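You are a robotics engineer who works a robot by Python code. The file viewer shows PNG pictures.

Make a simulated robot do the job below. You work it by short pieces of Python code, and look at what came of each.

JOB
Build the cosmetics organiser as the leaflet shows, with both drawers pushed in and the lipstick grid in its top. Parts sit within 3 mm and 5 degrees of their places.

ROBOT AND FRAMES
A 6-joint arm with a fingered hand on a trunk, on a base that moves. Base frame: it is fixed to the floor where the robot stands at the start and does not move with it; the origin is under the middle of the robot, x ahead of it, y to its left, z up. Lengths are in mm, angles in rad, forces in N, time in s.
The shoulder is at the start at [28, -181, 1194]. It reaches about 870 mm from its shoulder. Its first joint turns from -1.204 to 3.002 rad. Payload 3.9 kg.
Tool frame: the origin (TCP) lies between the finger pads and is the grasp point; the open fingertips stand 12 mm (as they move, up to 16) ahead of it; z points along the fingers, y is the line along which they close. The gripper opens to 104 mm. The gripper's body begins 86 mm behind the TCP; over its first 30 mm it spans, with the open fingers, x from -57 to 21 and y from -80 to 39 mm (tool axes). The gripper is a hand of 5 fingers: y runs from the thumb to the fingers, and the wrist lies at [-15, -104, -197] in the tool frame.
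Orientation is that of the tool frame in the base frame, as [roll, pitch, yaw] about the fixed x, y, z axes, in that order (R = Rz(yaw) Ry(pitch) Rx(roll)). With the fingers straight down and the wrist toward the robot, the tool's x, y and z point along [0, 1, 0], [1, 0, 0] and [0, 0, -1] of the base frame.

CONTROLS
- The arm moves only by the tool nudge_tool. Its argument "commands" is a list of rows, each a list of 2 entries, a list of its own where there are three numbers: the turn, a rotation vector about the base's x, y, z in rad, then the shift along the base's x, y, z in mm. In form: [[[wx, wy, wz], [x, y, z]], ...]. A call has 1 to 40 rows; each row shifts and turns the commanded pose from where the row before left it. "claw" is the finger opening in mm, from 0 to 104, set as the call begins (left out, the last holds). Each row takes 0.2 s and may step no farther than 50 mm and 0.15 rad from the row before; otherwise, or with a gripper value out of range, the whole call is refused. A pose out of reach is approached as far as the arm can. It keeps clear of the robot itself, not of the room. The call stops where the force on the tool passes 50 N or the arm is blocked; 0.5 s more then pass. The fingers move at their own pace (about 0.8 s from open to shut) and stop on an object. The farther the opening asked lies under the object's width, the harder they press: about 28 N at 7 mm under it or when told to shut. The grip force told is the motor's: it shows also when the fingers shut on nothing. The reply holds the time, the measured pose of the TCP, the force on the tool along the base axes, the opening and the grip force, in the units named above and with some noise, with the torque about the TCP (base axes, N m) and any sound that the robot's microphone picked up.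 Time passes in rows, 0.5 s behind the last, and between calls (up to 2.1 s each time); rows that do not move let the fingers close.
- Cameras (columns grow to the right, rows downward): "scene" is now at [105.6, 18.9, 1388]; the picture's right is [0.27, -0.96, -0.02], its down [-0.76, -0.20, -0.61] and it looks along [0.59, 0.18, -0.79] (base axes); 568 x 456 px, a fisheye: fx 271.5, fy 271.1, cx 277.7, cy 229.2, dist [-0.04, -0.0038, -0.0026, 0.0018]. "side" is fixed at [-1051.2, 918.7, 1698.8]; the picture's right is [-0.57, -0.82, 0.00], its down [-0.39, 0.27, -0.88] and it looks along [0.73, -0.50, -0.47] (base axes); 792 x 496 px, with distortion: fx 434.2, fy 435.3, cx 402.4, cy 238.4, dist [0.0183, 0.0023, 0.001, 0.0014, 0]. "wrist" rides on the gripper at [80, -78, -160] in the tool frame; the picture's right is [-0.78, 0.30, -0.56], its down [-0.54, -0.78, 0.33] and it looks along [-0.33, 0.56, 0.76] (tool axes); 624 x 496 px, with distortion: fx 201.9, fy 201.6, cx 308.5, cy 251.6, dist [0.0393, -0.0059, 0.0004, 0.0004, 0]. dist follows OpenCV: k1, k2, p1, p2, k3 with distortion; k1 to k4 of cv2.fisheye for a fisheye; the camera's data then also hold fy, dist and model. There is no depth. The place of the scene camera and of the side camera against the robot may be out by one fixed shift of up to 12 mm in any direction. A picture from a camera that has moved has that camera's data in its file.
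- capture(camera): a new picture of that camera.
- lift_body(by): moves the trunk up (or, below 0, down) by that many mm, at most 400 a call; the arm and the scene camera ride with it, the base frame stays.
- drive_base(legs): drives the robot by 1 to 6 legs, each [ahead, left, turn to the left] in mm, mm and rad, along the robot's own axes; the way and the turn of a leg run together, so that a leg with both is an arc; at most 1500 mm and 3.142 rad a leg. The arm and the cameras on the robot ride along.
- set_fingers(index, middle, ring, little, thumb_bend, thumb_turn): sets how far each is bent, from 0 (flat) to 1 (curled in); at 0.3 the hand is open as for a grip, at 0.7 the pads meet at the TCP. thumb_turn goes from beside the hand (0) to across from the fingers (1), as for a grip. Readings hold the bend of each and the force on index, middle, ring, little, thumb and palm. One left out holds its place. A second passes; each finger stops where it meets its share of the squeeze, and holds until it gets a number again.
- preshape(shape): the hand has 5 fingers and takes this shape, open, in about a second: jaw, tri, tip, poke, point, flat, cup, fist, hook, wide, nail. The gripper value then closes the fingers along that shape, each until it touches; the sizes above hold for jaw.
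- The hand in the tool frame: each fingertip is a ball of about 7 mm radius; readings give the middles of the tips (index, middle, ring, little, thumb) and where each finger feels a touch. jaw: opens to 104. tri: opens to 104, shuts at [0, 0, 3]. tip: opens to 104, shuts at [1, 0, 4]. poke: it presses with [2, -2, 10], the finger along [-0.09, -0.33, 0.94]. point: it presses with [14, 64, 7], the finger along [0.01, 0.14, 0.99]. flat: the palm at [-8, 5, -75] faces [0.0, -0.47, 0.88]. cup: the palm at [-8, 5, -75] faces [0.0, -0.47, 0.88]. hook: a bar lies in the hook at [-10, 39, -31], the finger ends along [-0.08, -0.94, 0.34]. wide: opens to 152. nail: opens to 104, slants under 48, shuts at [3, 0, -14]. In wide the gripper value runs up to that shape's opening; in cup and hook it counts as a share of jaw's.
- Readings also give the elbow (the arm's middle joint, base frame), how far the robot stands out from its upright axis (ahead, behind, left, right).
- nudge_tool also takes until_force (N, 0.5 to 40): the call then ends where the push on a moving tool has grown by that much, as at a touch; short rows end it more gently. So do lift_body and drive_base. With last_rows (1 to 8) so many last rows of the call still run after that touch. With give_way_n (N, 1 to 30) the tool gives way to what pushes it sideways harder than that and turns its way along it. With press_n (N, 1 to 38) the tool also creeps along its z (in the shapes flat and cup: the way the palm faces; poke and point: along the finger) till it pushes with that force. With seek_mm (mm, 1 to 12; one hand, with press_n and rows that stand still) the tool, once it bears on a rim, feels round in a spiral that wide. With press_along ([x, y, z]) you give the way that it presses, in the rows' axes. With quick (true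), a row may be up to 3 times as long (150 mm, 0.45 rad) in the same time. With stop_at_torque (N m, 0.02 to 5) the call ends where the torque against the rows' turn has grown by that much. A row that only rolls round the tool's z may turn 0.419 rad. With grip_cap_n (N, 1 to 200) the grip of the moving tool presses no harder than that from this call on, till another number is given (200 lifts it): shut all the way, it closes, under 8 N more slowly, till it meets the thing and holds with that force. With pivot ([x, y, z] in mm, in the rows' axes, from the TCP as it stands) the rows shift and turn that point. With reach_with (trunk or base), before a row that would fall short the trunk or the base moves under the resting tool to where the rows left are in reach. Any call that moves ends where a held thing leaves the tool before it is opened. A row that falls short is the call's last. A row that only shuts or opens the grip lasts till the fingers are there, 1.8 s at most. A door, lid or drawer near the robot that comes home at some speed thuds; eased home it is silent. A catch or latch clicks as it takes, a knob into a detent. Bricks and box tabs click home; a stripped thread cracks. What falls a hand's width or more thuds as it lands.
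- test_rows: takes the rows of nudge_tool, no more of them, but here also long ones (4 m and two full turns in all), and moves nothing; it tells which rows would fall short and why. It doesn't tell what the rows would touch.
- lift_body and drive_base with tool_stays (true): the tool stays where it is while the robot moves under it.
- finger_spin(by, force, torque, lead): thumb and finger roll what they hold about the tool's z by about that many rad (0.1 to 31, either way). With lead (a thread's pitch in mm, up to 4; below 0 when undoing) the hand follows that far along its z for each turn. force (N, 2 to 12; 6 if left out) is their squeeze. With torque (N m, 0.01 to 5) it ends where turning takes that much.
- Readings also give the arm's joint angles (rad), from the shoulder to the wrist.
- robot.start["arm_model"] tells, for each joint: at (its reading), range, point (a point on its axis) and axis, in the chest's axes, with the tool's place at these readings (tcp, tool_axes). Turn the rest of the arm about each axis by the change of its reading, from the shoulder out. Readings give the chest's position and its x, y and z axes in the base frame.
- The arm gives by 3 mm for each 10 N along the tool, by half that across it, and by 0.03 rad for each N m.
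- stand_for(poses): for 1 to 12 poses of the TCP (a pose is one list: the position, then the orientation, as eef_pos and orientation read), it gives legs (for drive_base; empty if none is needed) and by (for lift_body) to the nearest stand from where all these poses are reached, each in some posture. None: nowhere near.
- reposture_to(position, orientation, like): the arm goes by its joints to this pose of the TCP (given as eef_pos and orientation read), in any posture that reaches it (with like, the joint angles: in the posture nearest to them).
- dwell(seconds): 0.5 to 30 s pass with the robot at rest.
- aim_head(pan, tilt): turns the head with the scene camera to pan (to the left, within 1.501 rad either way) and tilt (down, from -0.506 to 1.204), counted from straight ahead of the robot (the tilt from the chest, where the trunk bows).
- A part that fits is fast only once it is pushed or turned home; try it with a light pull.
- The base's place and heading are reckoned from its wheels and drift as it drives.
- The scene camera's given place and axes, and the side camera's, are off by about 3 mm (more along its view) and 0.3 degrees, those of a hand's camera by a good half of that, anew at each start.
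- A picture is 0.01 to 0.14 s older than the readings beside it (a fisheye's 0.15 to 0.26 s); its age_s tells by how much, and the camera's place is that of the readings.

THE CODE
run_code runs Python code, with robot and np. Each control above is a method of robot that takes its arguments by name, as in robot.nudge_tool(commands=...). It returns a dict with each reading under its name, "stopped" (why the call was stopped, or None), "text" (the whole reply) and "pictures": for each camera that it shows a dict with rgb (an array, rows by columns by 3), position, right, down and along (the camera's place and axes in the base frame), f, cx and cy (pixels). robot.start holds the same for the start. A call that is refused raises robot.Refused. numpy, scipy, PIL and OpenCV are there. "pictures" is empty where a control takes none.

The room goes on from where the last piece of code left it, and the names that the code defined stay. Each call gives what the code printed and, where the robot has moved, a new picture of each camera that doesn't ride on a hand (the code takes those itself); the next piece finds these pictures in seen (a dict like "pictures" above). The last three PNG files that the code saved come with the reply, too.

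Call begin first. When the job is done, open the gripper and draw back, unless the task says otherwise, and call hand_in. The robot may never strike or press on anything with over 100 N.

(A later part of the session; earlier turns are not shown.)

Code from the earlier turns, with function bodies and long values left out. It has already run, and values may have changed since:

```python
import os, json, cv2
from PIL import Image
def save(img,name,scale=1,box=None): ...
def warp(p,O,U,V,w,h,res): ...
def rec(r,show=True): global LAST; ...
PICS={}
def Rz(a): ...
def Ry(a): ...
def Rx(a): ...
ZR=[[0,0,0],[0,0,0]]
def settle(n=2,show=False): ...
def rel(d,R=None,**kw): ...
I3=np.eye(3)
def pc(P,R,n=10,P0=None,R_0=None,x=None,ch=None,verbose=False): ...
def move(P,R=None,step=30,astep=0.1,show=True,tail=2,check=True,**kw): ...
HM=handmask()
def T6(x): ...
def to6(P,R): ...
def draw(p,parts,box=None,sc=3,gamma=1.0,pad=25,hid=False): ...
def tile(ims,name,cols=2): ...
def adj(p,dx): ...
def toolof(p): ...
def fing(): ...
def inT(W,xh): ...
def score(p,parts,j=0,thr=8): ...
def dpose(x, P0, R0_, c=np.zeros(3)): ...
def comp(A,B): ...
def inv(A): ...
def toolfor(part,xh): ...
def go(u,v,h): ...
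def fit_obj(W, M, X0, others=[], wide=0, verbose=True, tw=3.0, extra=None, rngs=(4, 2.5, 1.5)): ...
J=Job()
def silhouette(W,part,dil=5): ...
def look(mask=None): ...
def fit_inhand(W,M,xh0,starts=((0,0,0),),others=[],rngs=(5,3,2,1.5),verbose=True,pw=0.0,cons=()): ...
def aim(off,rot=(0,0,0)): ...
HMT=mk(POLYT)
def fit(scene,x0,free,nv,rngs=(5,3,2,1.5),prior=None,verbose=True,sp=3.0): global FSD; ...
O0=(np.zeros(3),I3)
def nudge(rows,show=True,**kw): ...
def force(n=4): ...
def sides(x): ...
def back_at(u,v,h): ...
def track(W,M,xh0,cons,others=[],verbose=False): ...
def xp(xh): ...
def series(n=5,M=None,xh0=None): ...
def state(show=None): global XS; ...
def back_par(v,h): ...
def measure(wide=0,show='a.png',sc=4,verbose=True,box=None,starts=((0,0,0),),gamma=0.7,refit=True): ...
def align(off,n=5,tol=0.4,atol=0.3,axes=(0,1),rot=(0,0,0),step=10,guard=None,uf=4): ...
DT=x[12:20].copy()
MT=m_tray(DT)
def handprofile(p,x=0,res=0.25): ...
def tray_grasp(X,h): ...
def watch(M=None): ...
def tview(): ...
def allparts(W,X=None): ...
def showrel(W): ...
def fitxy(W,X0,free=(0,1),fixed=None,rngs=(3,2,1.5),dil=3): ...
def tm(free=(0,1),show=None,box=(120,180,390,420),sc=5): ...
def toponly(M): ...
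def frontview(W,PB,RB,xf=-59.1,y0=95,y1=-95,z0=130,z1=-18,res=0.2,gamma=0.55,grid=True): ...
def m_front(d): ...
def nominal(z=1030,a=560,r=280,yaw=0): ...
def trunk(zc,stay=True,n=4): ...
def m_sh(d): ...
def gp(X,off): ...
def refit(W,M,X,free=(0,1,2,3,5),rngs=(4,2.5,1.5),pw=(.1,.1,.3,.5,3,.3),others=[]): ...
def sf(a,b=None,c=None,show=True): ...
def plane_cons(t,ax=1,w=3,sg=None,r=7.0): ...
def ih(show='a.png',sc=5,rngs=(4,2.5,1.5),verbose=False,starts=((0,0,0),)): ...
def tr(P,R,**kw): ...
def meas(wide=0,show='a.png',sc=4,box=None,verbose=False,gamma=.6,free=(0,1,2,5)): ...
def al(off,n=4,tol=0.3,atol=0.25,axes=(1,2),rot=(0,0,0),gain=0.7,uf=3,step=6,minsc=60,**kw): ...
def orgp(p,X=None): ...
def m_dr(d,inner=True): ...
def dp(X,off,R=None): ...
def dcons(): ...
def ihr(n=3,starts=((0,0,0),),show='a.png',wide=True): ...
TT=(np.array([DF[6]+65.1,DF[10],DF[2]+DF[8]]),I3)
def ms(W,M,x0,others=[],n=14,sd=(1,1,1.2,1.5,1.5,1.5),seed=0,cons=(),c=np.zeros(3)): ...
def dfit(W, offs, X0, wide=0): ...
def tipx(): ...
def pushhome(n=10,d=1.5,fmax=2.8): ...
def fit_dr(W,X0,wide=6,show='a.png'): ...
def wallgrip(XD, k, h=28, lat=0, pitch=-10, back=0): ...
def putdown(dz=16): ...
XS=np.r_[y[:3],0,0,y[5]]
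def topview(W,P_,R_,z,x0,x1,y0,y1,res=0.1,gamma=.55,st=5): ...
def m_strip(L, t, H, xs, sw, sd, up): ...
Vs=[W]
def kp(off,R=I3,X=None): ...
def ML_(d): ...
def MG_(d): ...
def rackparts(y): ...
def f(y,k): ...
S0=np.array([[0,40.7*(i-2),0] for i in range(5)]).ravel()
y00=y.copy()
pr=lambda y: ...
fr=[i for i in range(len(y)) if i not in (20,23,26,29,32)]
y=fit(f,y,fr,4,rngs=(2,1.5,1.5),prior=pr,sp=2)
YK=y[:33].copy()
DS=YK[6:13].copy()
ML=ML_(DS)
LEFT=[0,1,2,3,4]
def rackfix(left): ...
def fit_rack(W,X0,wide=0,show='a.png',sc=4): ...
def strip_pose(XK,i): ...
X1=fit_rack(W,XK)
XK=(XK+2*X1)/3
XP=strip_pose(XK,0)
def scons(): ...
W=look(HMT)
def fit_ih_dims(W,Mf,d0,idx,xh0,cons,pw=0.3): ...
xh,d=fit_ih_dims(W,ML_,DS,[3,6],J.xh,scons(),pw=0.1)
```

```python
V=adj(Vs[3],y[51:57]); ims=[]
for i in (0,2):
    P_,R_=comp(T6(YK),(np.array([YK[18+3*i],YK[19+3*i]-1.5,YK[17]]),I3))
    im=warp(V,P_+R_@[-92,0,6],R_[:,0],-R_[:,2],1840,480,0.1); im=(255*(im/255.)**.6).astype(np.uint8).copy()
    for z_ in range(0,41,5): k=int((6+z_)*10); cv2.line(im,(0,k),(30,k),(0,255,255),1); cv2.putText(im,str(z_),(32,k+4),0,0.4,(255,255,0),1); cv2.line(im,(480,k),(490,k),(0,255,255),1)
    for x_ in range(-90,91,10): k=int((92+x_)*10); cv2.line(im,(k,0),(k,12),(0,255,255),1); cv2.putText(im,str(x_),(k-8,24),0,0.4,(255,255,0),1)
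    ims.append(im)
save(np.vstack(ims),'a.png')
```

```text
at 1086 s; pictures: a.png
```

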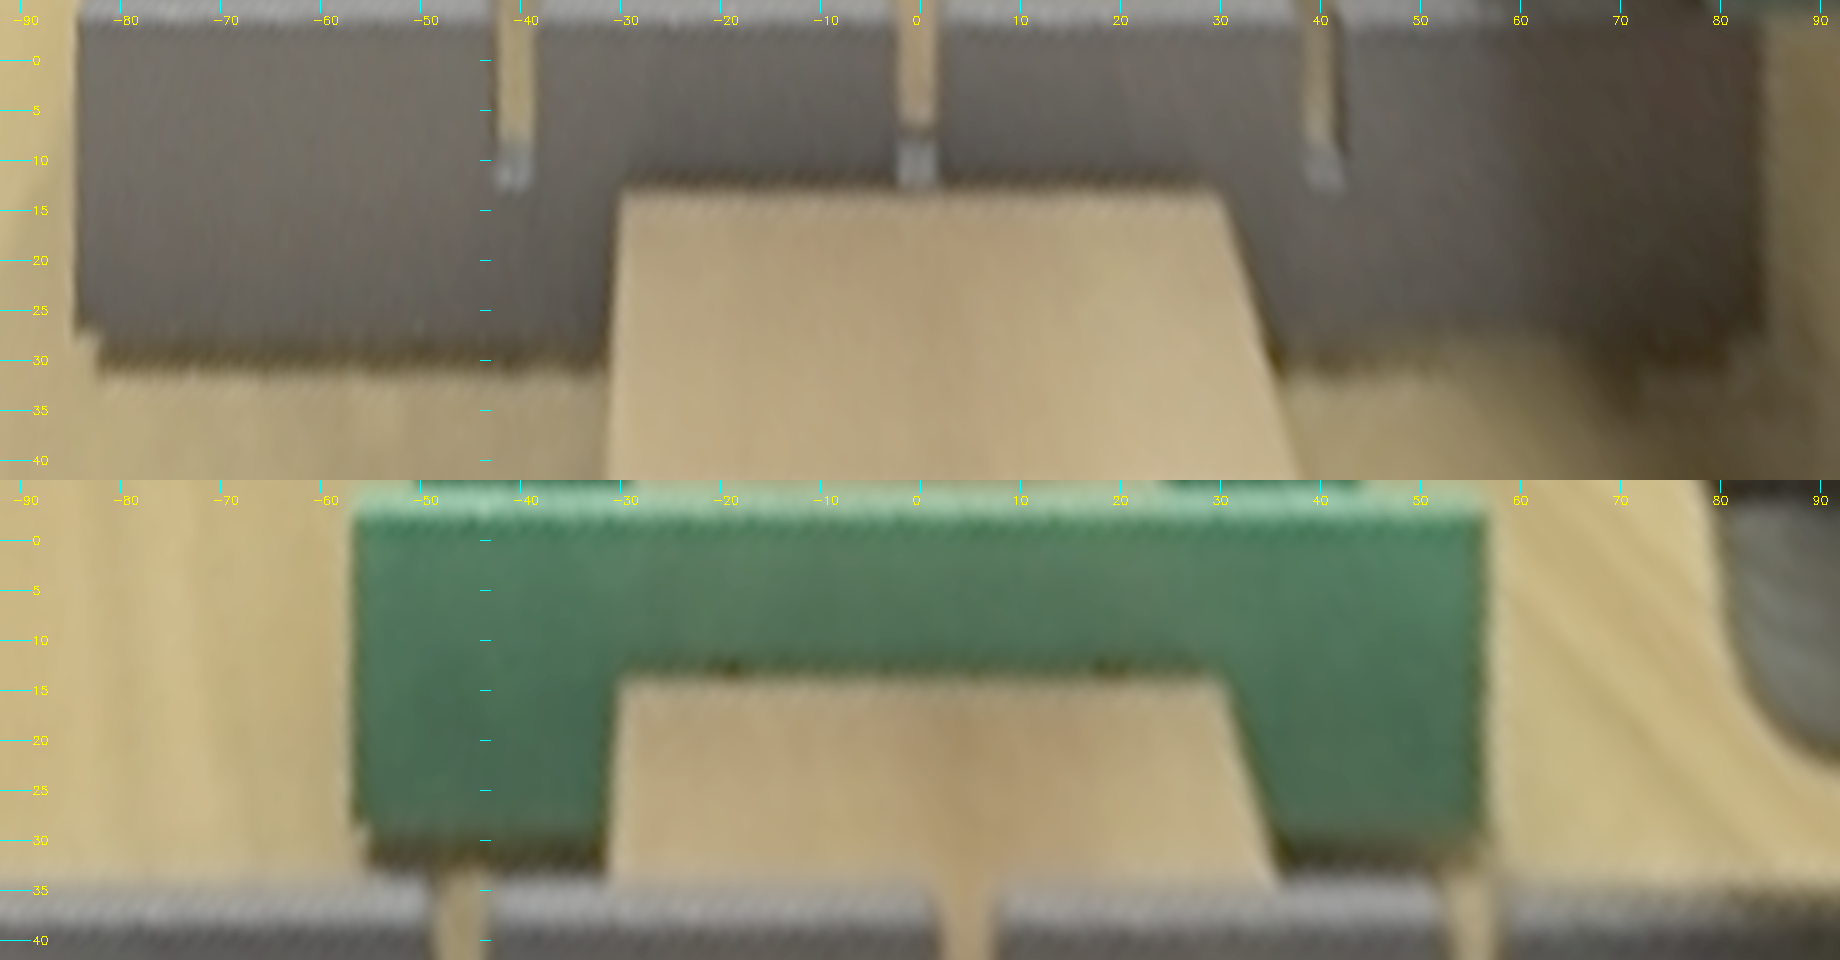

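```python
y[9]=31; y[12]=16; y[17]+=2.3; y00[9]=31; y00[12]=16; y00[17]=y[17]
pr=lambda y:np.r_[(y[33:].reshape(-1,6)*[.6,.6,.6,6,6,6]).ravel(),y[3:5]*8,(y[6:18]-y00[6:18])*np.array([.2,.2,3,5,.2,1,3,.2,.2,.2,.2,.5]),(y[2]-781.7)*0.5,(y[18:33]-S0)*0.4]
y=fit(f,y,fr,4,rngs=(1.5,1.5,1.5),prior=pr,sp=2); print(y[:6],y[6:18]); print(y[18:33].reshape(5,3)); YK=y[:33].copy()
DS=YK[6:13].copy(); ML=ML_(DS); MG=MG_(DS); J.M=ML
tile([draw(*f(y,k),sc=3,gamma=.7,pad=10) for k in (2,3)],'b.png',2)
J.xh=ms(W,ML,np.array([0.4,0,0,178,-0.5,-179.5]),cons=scons(),n=16,sd=(0.7,0.5,1.5,3,1,1)); X=ihr(wide=False)
Image.fromarray(draw(J.W,[(*ML,*inT(J.W,J.xh))],sc=7,gamma=.7,pad=15)).save('a.png')
```

```text
n 4958 med 0.11 per [(237, 0.12), (283, 0.12), (301, 0.12), (174, 0.06), (173, 0.08), (174, 0.09), (164, 0.07), (270, 0.11), (235, 0.09), (170, 0.13), (172, 0.18), (148, 0.16), (203, 0.11), (305, 0.23)]
[751.24 424.   780.63  -0.08   0.05 -16.35] [167.84 112.72   3.08  31.09  40.32   3.86  15.98  29.55  20.87 -98.36  98.84  37.36]
[[ -0.03 -78.98   0.  ]
 [ -0.08 -39.45   0.  ]
 [ -0.09   0.03   0.  ]
 [ -0.11  39.48   0.  ]
 [ -0.17  78.81   0.  ]]
scores [67, 67, 67, 67, 66, 66, 66, 66, 65, 64, 62, 61, 56, 55, 54, 41]
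t 1085.9 xh [   1.07    0.15    2.6   176.03   -1.76 -179.92] sc 69 part [728.9 350.1 851.9  -3.9   1.6 -16.4] ff [5.6, 0.1, 0.1, 0.0, 7.1, 0.1]
at 1086 s; pictures: b.png, a.png
```

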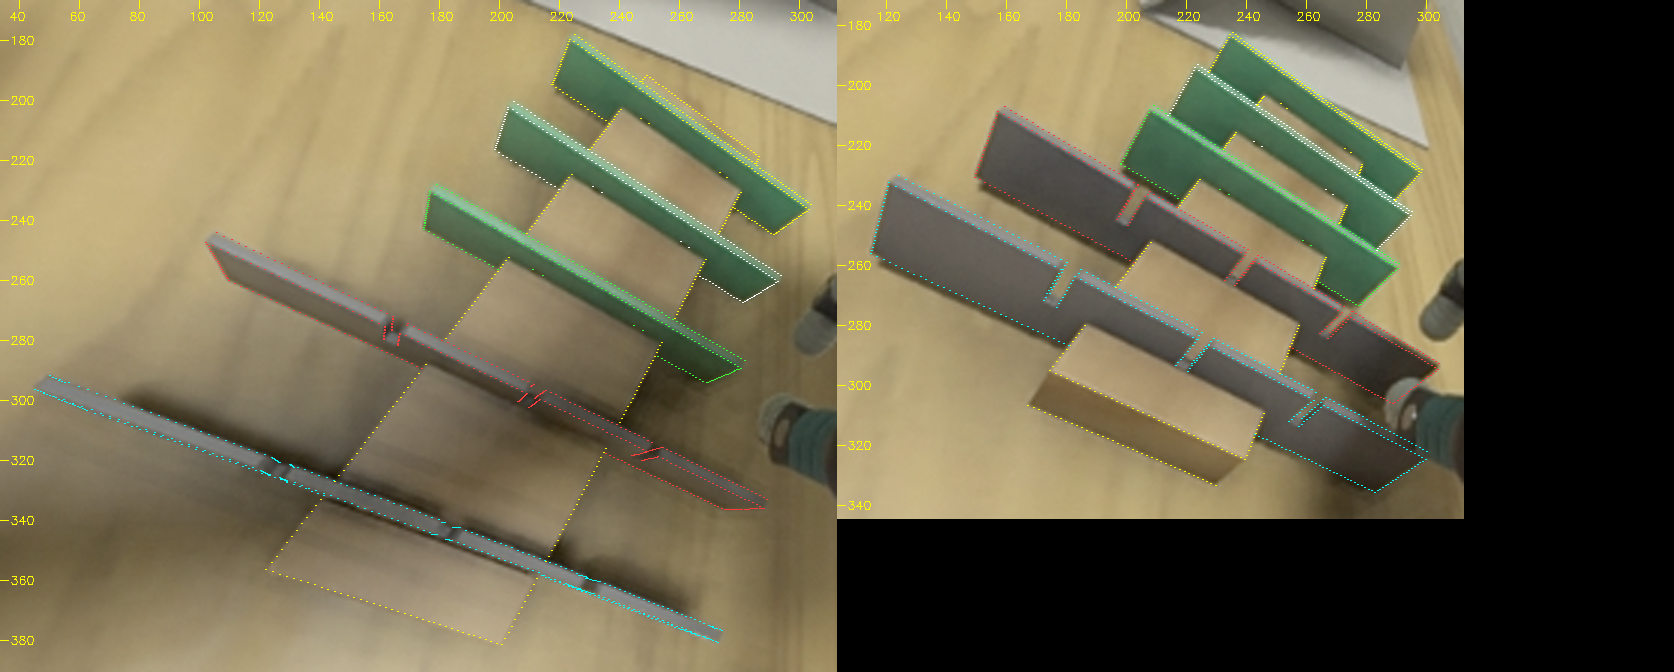

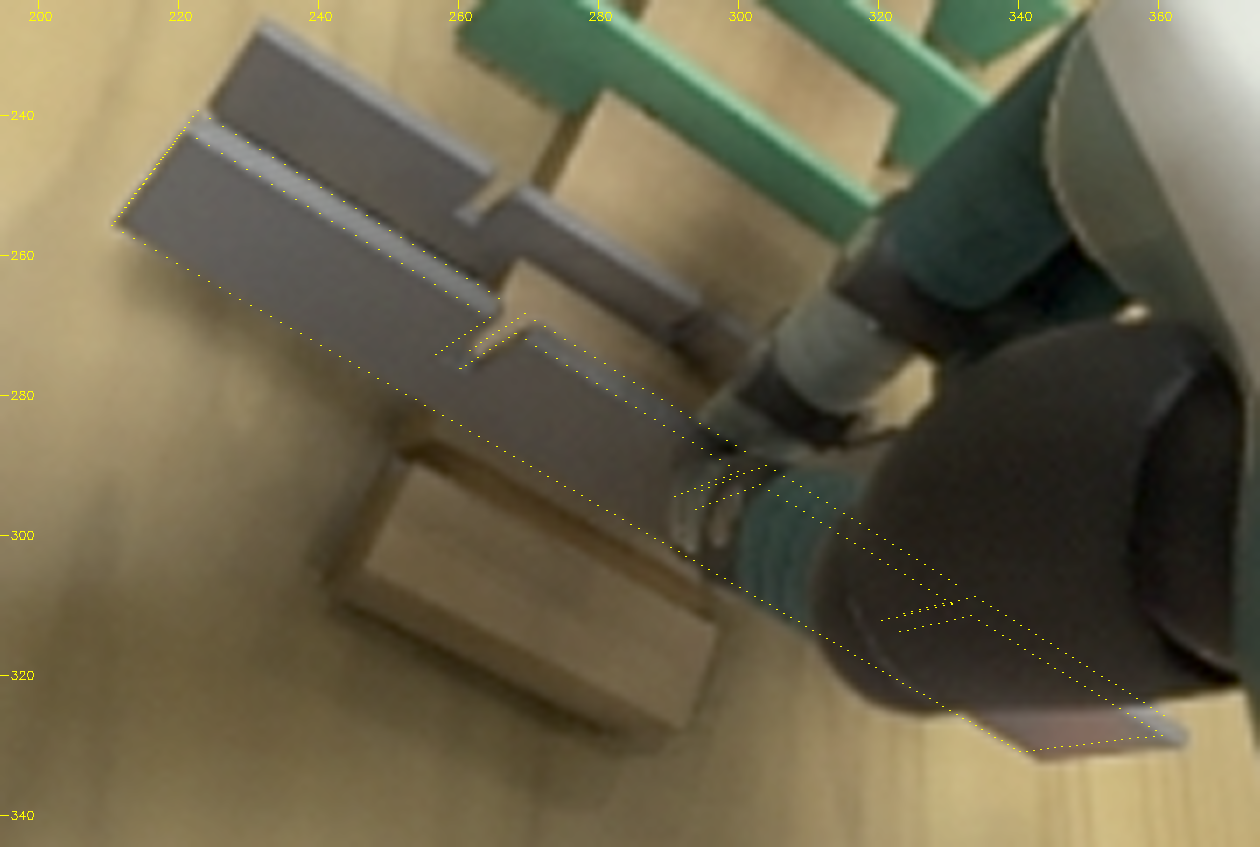

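```python
HMI=np.zeros((496,624),np.uint8)
poly=[(287,296),(289,305),(298,310),(309,315),(314,324),(324,328),(352,327),(371,324),(374,345),(385,380),(420,410),(430,496),(624,496),(624,300),(500,295),(420,240),(378,212),(355,214),(343,225),(318,249),(308,262),(298,274),(290,283)]
cv2.fillPoly(HMI,[np.array(poly,np.int32)],1); J.mask=HMI
def scons(w=0.4):
    T=np.array(LAST['fingertips']); return [((T[0]+T[4])/2,1,0.0,w)]
J.consf=scons
W=look(HMI)
J.xh=ms(W,ML,np.array([0.4,-2,-3.5,178,-0.5,-179.5]),cons=scons(),n=16,sd=(0.7,0.7,1.5,3,1,1)); X=ihr(wide=False); print(FSD)
Image.fromarray(draw(J.W,[(*ML,*inT(J.W,J.xh))],sc=7,gamma=.7,pad=15)).save('a.png')
```

```text
scores [80, 80, 80, 80, 80, 80, 79, 79, 79, 79, 79, 63, 54, 51, 50, 46]
t 1085.9 xh [  0.89  -2.24  -2.57 177.06  -1.86 179.98] sc 80 part [728.3 347.8 857.1  -2.9   1.7 -16.3] ff [5.6, 0.1, 0.1, 0.0, 7.1, 0.1]
[0.13 0.33 0.78 0.48 0.43 0.2 ]
at 1086 s; pictures: a.png
```

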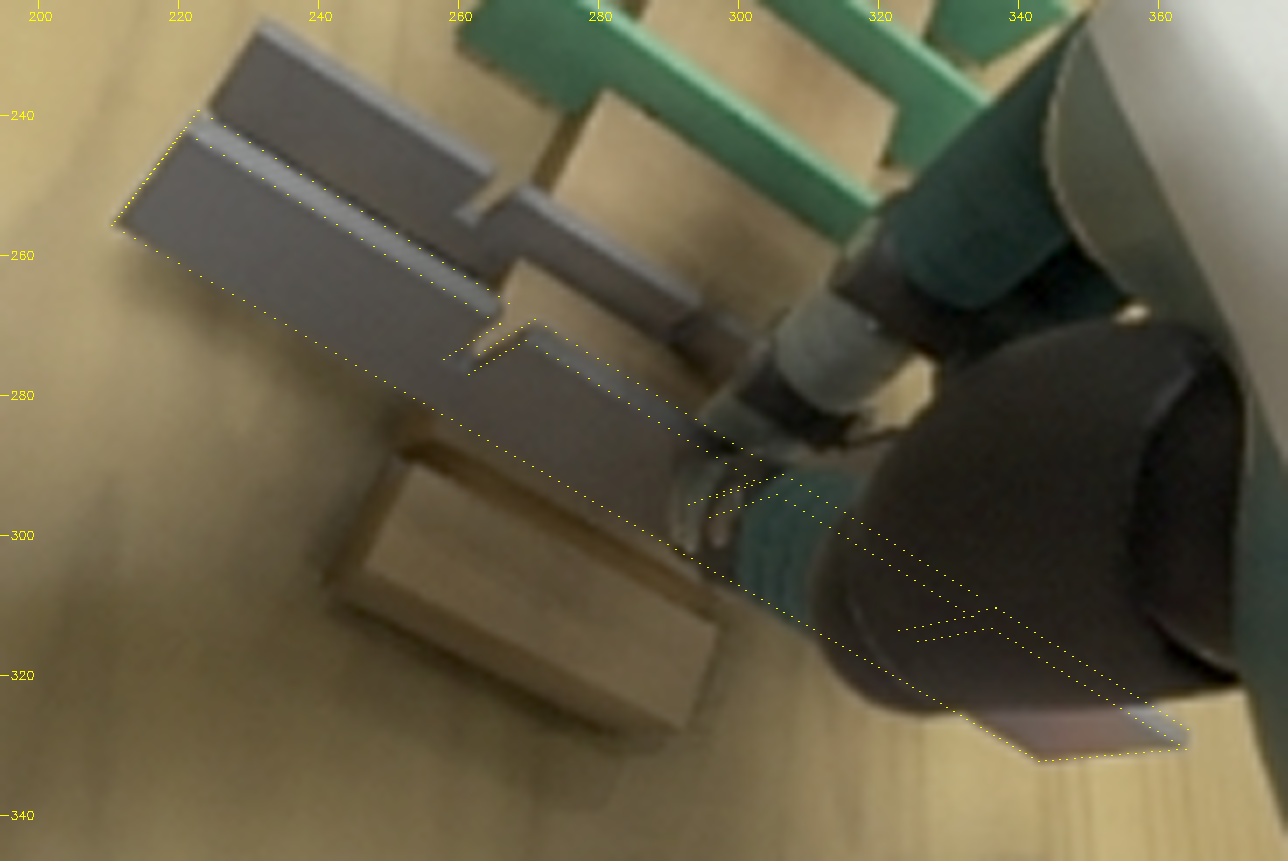

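```python
LEFT=[1,2,3,4]
DS=np.array([169.2,113.6,3.0,31.3,40.65,3.9,16.1]); ML=ML_(DS); MG=MG_(DS); J.M=ML
J.xh=J.xh+[0,0.6,1.3,0,0,0]
rel((0,0,130),step=15,show=False)
move(*nominal(1000),step=20,astep=0.08,show=False); X=ihr(show=None)
go(-40,455,18); X=ihr(show=None)
XTr=np.r_[orgp(TT[0],XS),0,0,XS[5]]; print(XTr)
J.X=XTr.copy(); J.fixed=[(MT,O0)]; J.ref=np.array([0,0,-DS[3]])
def sgoal(x): return (np.array([x,0,-DT[4]+DS[3]]),Rz(-90))
J.goal=sgoal(DT[5])
P,R=aim((15,0,DT[4]+35)); print(P,pc(P,R)); move(P,R,step=15,astep=0.06,until_force=5,tail=3)
J.rngs=(2,1.5); X=ihr(show=None)
meas(wide=20,verbose=True,sc=4,gamma=.8)
```

```text
t 1090.7 xh [  4.05  -0.57  -4.03 171.21 -15.15 167.9 ] sc 51 part [ 711.1  517.  1004.    -8.6   15.   -38.8] ff [6.0, 0.0, 0.1, 0.0, 6.3, 0.0]
t 1093.5 P [582.3 365.8 998.5] rpy [ 0.1  0.  18.5] F [-0.  -0.5 -1.4] M [ 0.01 -0.01  0.  ] gap 0.2 gf 5.6 stop 
base [-37.2 446.8  18.2]
t 1093.9 xh [ -0.24   0.92  -3.67 168.29  -3.   172.08] sc 61 part [ 583.   365.5 1002.4  -11.7    3.   -63.6] ff [6.0, 0.0, 0.1, 0.1, 6.2, 0.1]
[519.33 346.16 917.17   0.     0.     3.12]
[553.42 348.19 979.68] {'err': 0.0, 'mar': 0.38, 'sv': 121.56, 'ez': 983.39, 'x': array([ 0.31, -0.03,  1.89, -0.35, -1.39,  0.31]), 'elbow': array([152., 328., 983.])}
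t 1096.3 P [553.  346.9 978.9] rpy [ -1.4 -11.9  -4.9] F [ 0.9  0.3 -0.2] M [-0.01 -0.01 -0.01] gap 0.2 gf 5.7 stop 
t 1096.3 xh [ -0.1    0.43   1.02 170.88  -3.12 172.52] sc 77 part [554.  348.  978.8   2.5   0.2 -87.2] ff [5.9, 0.0, 0.0, 0.1, 6.1, 0.1]
n 105 med 0.19 per [(105, 0.19)]
score 78 change [ 0.03 -0.11 -0.31 -0.01 -0.19  0.05] sd [0.26 0.81 1.95 0.5  1.35 0.62] cons err [0.35]
n 413 med 0.22 per [(413, 0.22)]
obj [524.91 346.81 920.48   0.06  -0.04   3.25] sd [0.05 0.09 0.22 0.07 0.07 0.05]
t 1096.3 xh [ -0.08   0.32   0.71 170.87  -2.93 172.58] sc 79 294 X [524.91 346.81 920.48   3.25] REL [11.11 -0.35 50.68] rot [-0.02 -2.45 -0.54]
at 1096 s; pictures: scene, side, a.png
```

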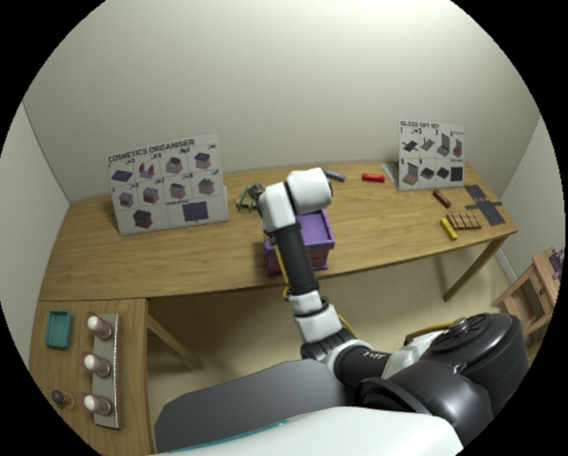

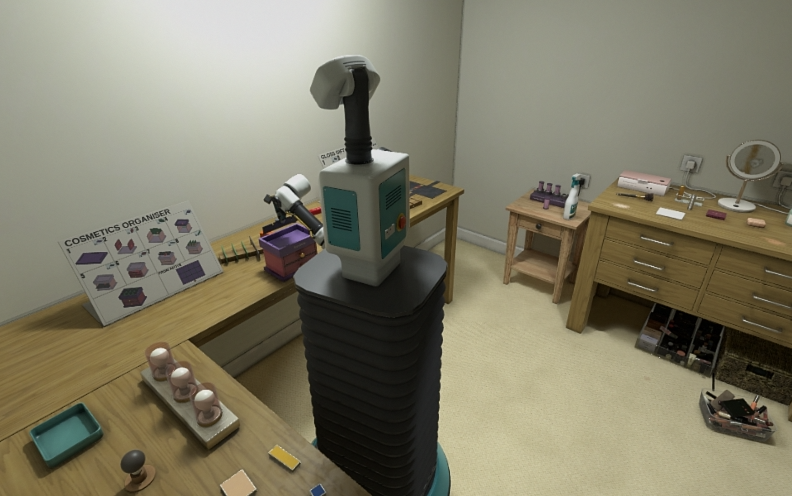

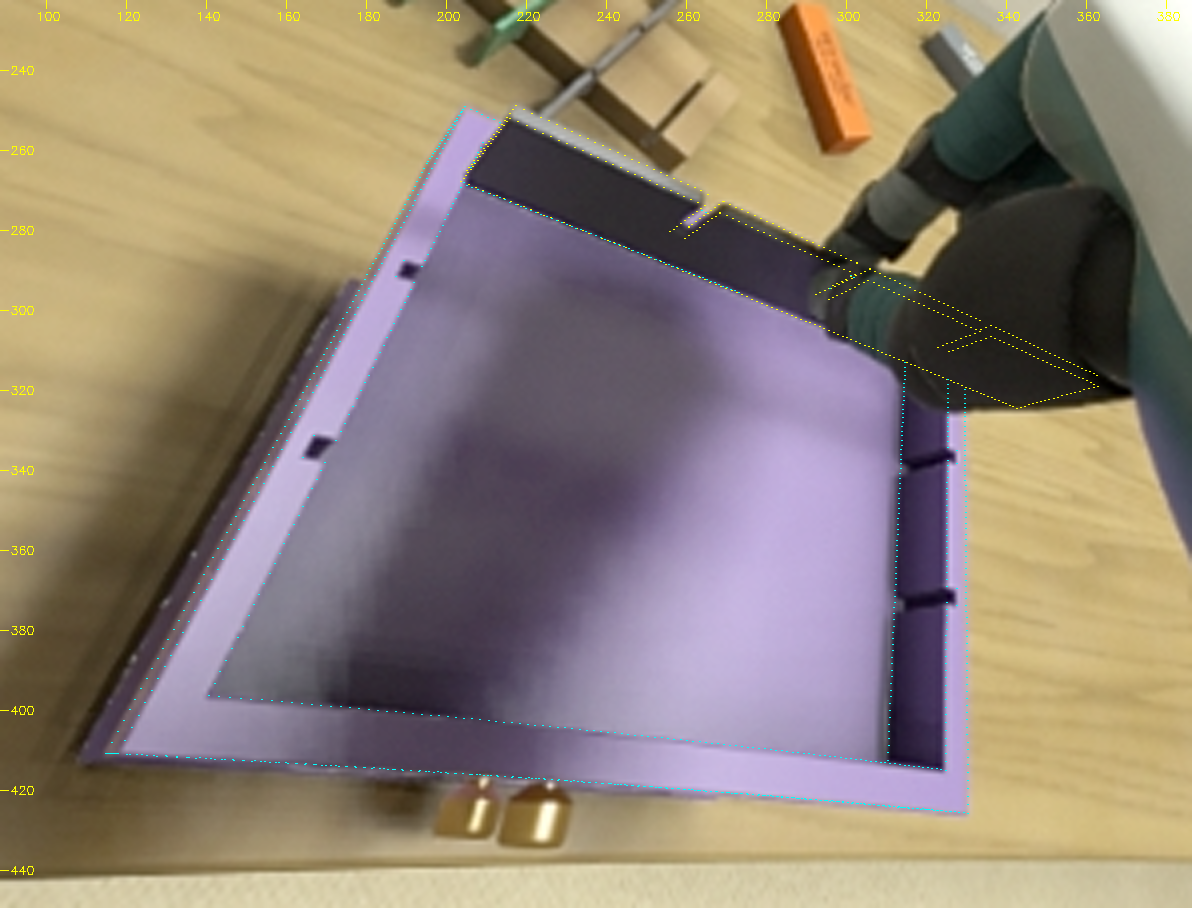

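```python
for i in range(5):
    settle(4); W=look(HMI); J.xh=fit_inhand(W,ML,J.xh,cons=[],pw=np.array([.05,1,1,.05,1,.05]),rngs=(2,1.5),verbose=False); print(LAST['clock'],J.xh,round(score(W,[(*ML,*inT(W,J.xh))])),LAST['fingertips'][0],LAST['fingertips'][4],LAST['finger forces'])
Image.fromarray(draw(W,[(*ML,*inT(W,J.xh))],sc=8,gamma=.5,pad=10)).save('a.png')
```

```text
1097.2 [ -0.06   0.3    0.7  170.33  -2.97 172.59] 79 [2.3, 5.4, 3.8] [-0.5, -5.1, 2.5] [5.9, 0.0, 0.0, 0.1, 6.0, 0.0]
1098.1 [ -0.08   0.3    0.69 170.41  -2.91 172.61] 79 [2.3, 5.4, 3.8] [-0.5, -5.1, 2.5] [6.0, 0.0, 0.1, 0.0, 6.0, 0.1]
1099.0 [ -0.07   0.28   0.68 170.39  -2.89 172.63] 80 [2.3, 5.4, 3.8] [-0.5, -5.1, 2.5] [5.9, 0.0, 0.0, 0.0, 6.0, 0.0]
1099.9 [ -0.05   0.29   0.68 170.43  -2.86 172.63] 79 [2.3, 5.4, 3.8] [-0.5, -5.1, 2.5] [5.9, 0.0, 0.0, 0.1, 6.0, 0.0]
1100.8 [  0.52   1.3    0.26 168.02  -3.02 172.5 ] 53 [1.0, 4.6, 3.4] [-0.6, -5.3, 2.3] [6.0, 0.1, 0.0, 0.0, 6.2, 0.0]
at 1101 s; pictures: scene, side, a.png
```

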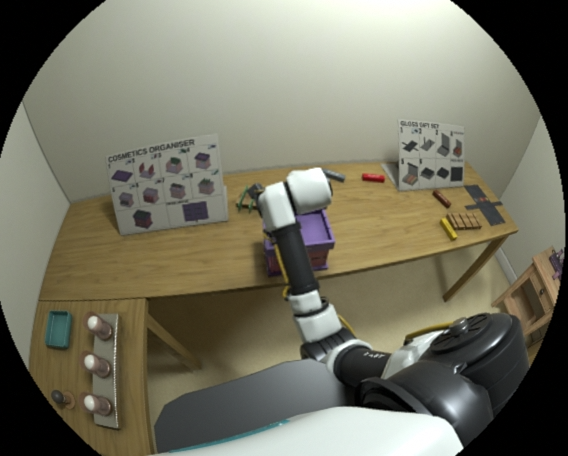

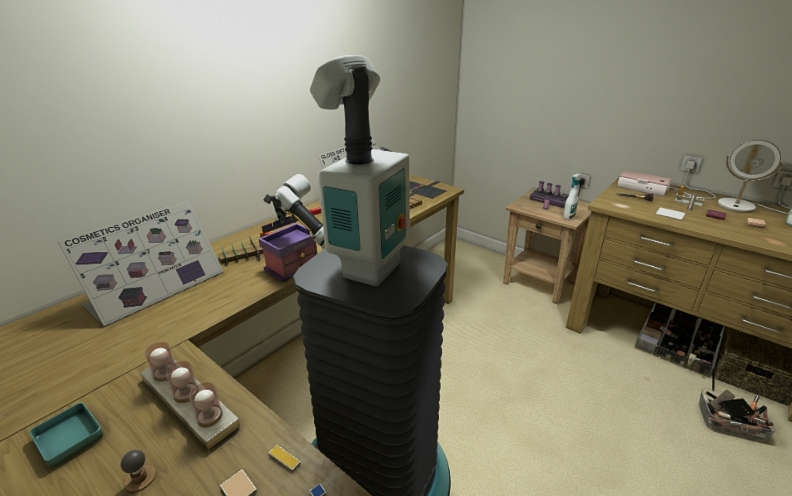

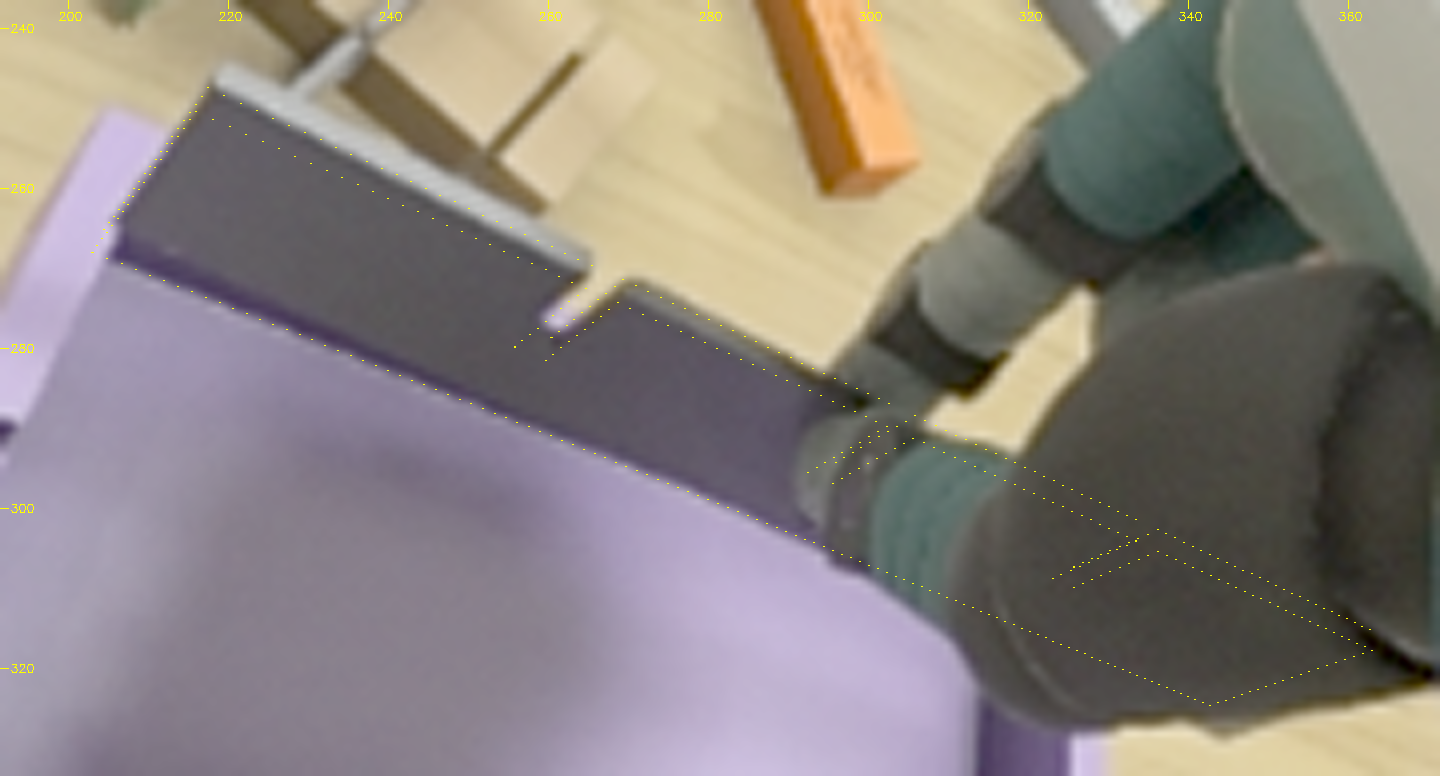

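```python
class S_: pass
S=S_(); S.z0=-1.3; S.r0=-2.0; S.wz=1.5; S.wr=0.8; S.L=DS[0]; S.extra=[]; S.contact=[]
def sfit(W,x0,others,rngs=(2.5,1.5,1.5)):
    P,R=toolof(W); p0,r0=T6(x0); Pt,Rt=T6(J.X)
    def f(x,k): p,r=dpose(x,p0,r0); return W,[(*J.M,P+R@p,R@r)]+[([],o[1],o[2],o[3]) for o in others]
    def prr(x):
        p,r=dpose(x,p0,r0); e=to6(p,r); c=[(Rt.T@(P+R@(p+r@np.array(q))-Pt))[ax]-v for q,ax,v in S.contact]
        return np.r_[x*0.05,(p[2]-S.z0)*S.wz,(e[4]-S.r0)*S.wr,np.array(c)*3]
    x=fit(f,np.zeros(6),range(6),1,rngs=rngs,prior=prr,sp=1.5,verbose=False)
    return to6(*dpose(x,p0,r0)),score(*f(x,0))-0.5*(prr(x)[6:]**2).sum()
def smeas(show='a.png',sc=5,box=None,starts=((0,0,0),(0,0,2),(0,0,-2),(4,0,0),(-4,0,0)),gamma=.7,W=None):
    if W is None: W=look(J.mask)
    J.W=W; held=(*J.M,*inT(W,J.xh)); W2=dict(W); W2['mask']=J.mask|silhouette(W,held,11); X0=J.X.copy()
    J.X=fit(lambda x,k:(W2,[(*m,*comp(T6(x),o)) for m,o in J.fixed]+[([],held[1],held[2],held[3])]),X0,range(6),1,rngs=(3,2,1.5),prior=lambda y:np.r_[(y-X0)[:3]*0.2,y[3:5]*8,(y-X0)[5]*2],sp=2,verbose=False)
    oth=[(*m,*comp(T6(J.X),o)) for m,o in J.fixed]; J.sx=score(W2,oth+[held])
    res=[sfit(W,to6(*dpose(np.r_[0,0,0,st],*T6(J.xh))),oth) for st in starts]; J.xh,J.sc=max(res,key=lambda r:r[1])
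    p,r=comp(inv(T6(J.X)),inT(W,J.xh)); S.p,S.r=p,r
    S.A=p+r@[-S.L/2,0,-DS[3]]; S.B=p+r@[S.L/2,0,-DS[3]]; S.tilt=np.degrees(np.arcsin(r[2,1]))
    print('t',LAST['clock'],'xh',J.xh.round(1),'sc',round(J.sc),round(J.sx),'near',S.A,'far',S.B,'lean',round(S.tilt,1))
    if show: Image.fromarray(draw(W,[(*J.M,*inT(W,J.xh))]+oth,box=box,sc=sc,gamma=gamma,pad=12)).save(show)
def saim(near,roll=0,lean=0,yaw=0):
    # tool pose that puts the near bottom corner at 'near' (tray frame); roll>0 lifts the far end
    r=Rz(yaw)@J.goal[1]@Ry(-roll)@Rx(lean); p=np.array(near,float)-r@[-S.L/2,0,-DS[3]]
    return toolfor(comp(T6(J.X),(p,r)),J.xh)
J.xh=np.array([0.5,-0.3,-1.3,170.5,-2,174.5]); smeas()
move(*saim((DT[5],83.0,6),roll=3.5),step=8,astep=0.04,until_force=3,tail=3); smeas()
```

```text
t 1100.8 xh [  0.2   0.4  -1.3 167.8  -2.  175.4] sc 82 290 near [33.84 84.62 28.82] far [ 23.71 -84.27  30.02] lean -0.6
t 1102.5 P [542.8 347.3 961.2] rpy [ -4.6 -13.   -0.8] F [ 1.   0.2 -0.9] M [ 0.04 -0.01  0.05] gap 0.2 gf 6.2 stop 
t 1102.5 xh [  0.2   0.4  -1.4 168.1  -2.1 175.5] sc 93 300 near [20.42 83.49  6.14] far [ 19.74 -85.37  16.82] lean 0.9
at 1102 s; pictures: scene, side, a.png
```

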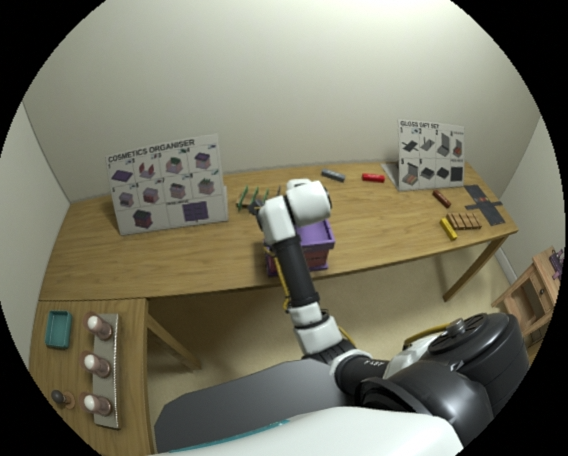

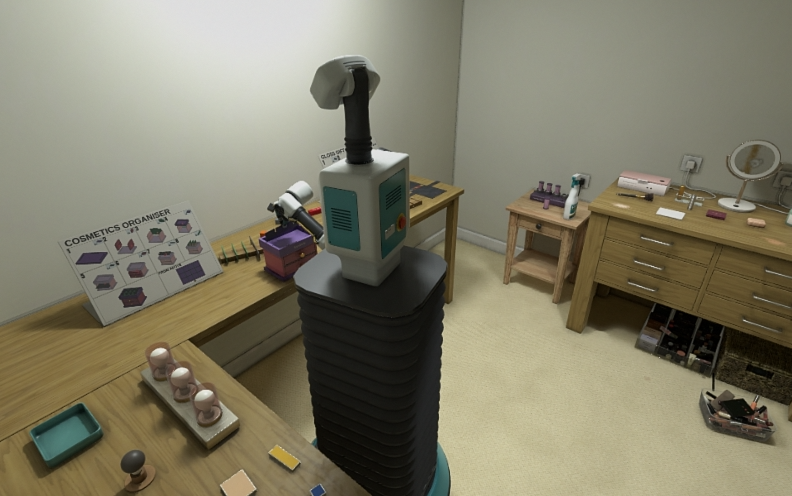

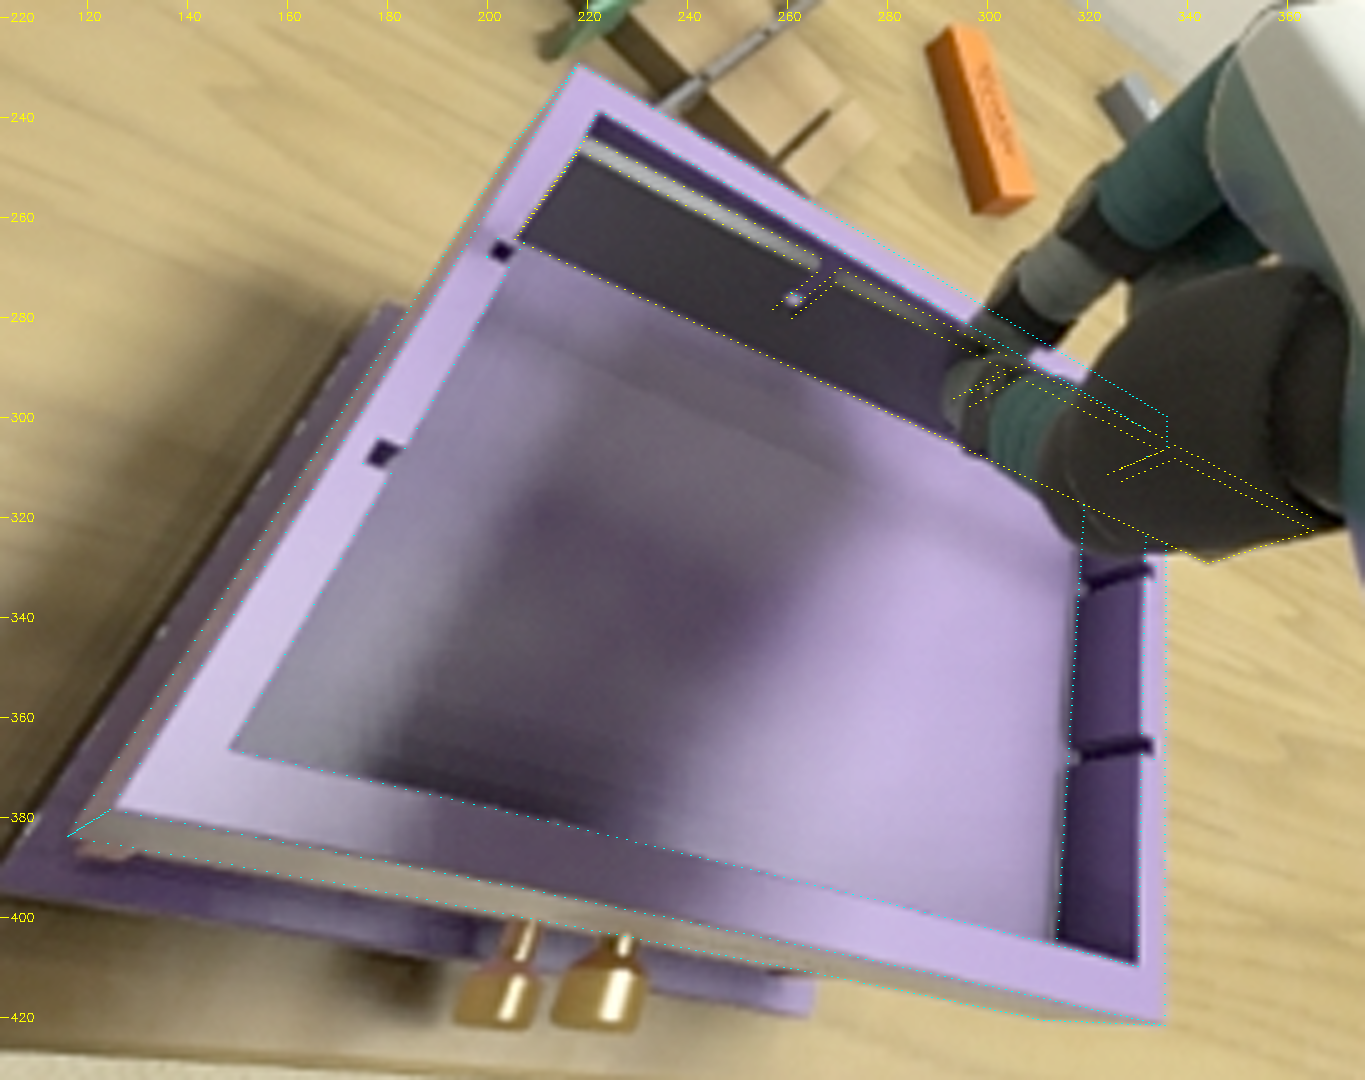

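```python
def tmove(d,**kw):
    kw.setdefault('show',False); kw.setdefault('until_force',3); kw.setdefault('step',2); kw.setdefault('tail',2)
    r=rel(Rz(J.X[5])@np.array(d,float),**kw)
    if r['stopped']: print('STOP',r['stopped'][:60])
    return r
XG=DT[5]
for i in range(4):
    e=np.array([XG,83.3,2.0])-S.A
    if abs(e[0])<0.35 and abs(e[1])<0.9 and abs(e[2])<1.5: break
    tmove(e*[0.8,0.8,0.9]); smeas(show=None)
tmove([0,0,-4-S.A[2]],step=2); smeas(box=(180,225,380,350),sc=7)
```

```text
t 1103.5 xh [  0.2   0.4  -1.3 168.1  -2.  175.6] sc 93 319 near [19.36 83.15  2.03] far [ 18.54 -85.7   12.86] lean 0.8
t 1104.8 xh [  0.7   0.3  -1.3 168.4  -3.4 175.5] sc 82 323 near [19.35 84.16 -1.78] far [ 19.45 -84.9    4.97] lean 1.1
at 1105 s; pictures: scene, side, a.png
```

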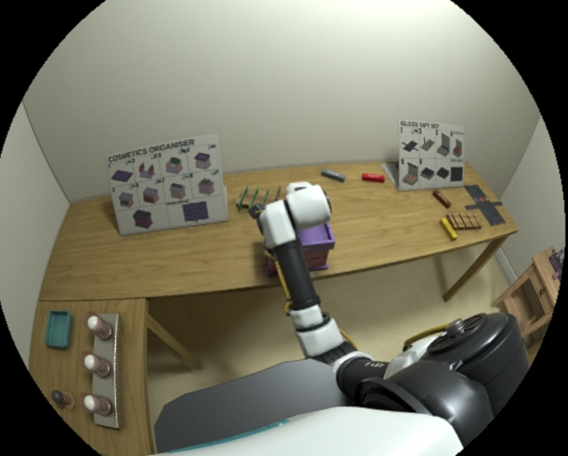

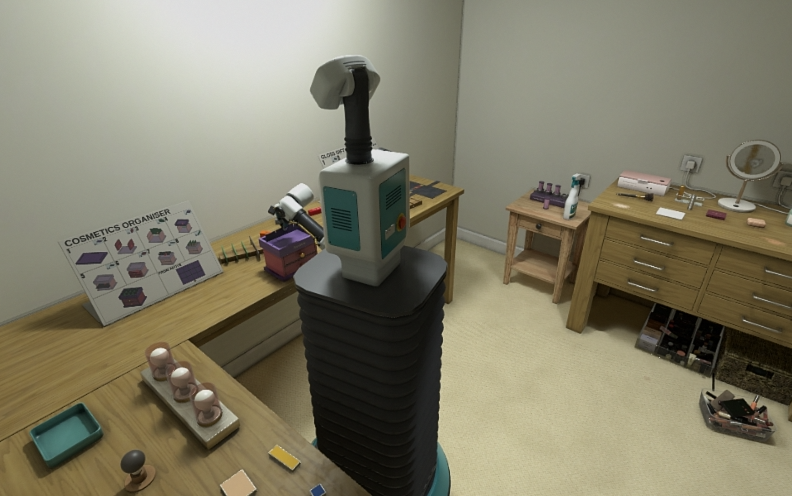

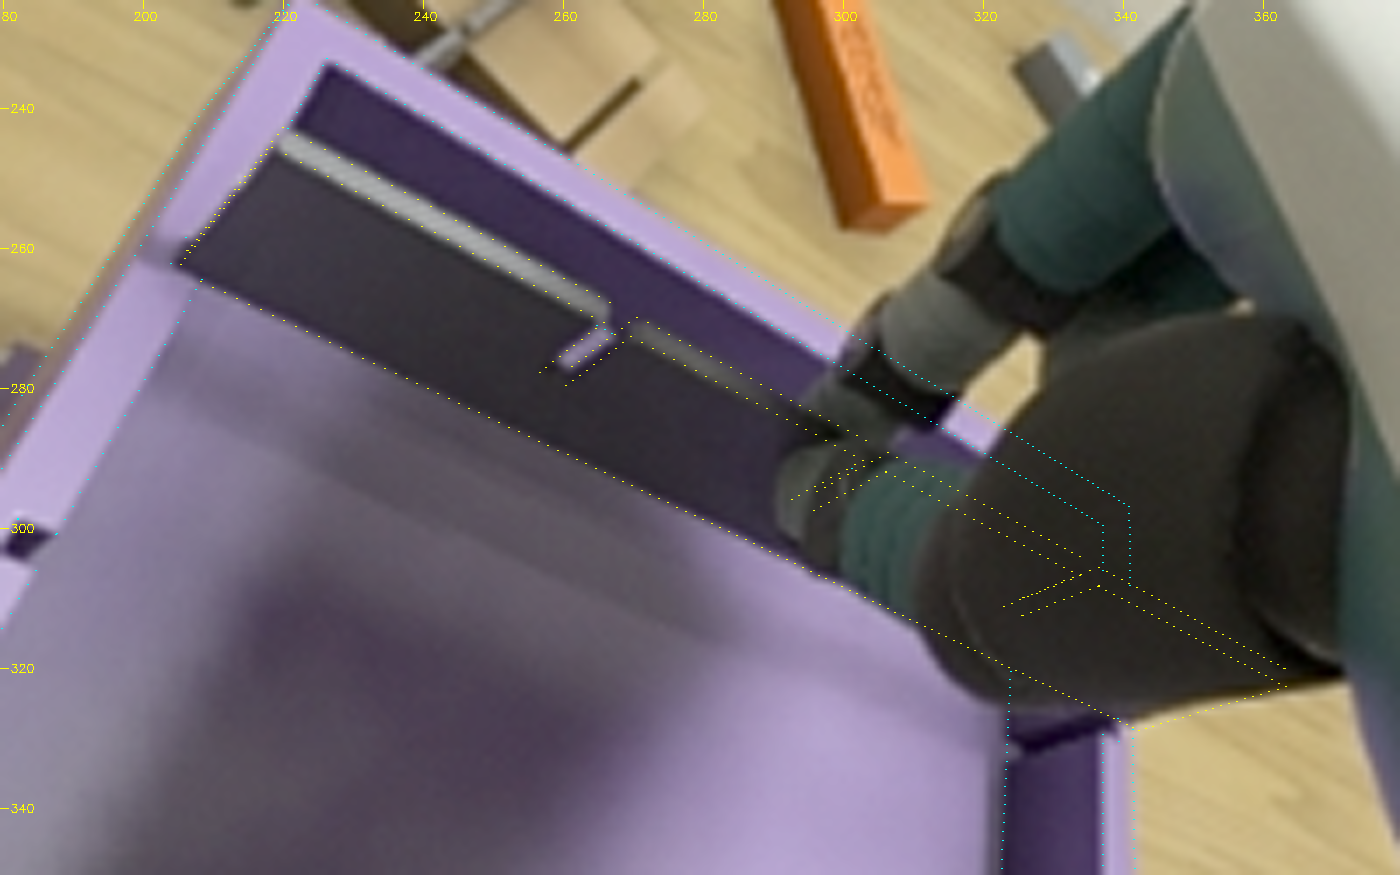

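```python
S.contact=[((-S.L/2,0,-DS[3]),2,0.0)]; S.wr=0.05; S.wz=0.7
smeas(W=J.W,box=(190,245,240,285),sc=24,gamma=.5); print(J.xh,FSD)
P_,R_=T6(J.X); print(R_.T@(J.W['position']-P_))
Wp=PICS['pre']=J.W
save(np.hstack([topview(J.W,P_,R_,0,8,32,72,96,res=0.04,st=2),topview(J.W,P_,R_,0,-31,-7,72,96,res=0.04,st=2),topview(J.W,P_,R_,0,8,32,-96,-72,res=0.04,st=2)]),'b.png')
```

```text
t 1104.8 xh [  0.7   0.1  -1.4 168.8  -4.7 175.1] sc 86 322 near [18.23 84.89 -0.01] far [ 20.62 -84.26   3.13] lean 1.4
[  0.66   0.14  -1.37 168.76  -4.74 175.05] [0.13 0.19 0.44 0.23 0.29 0.14]
[-83.4  101.51 163.43]
at 1105 s; pictures: a.png, b.png
```

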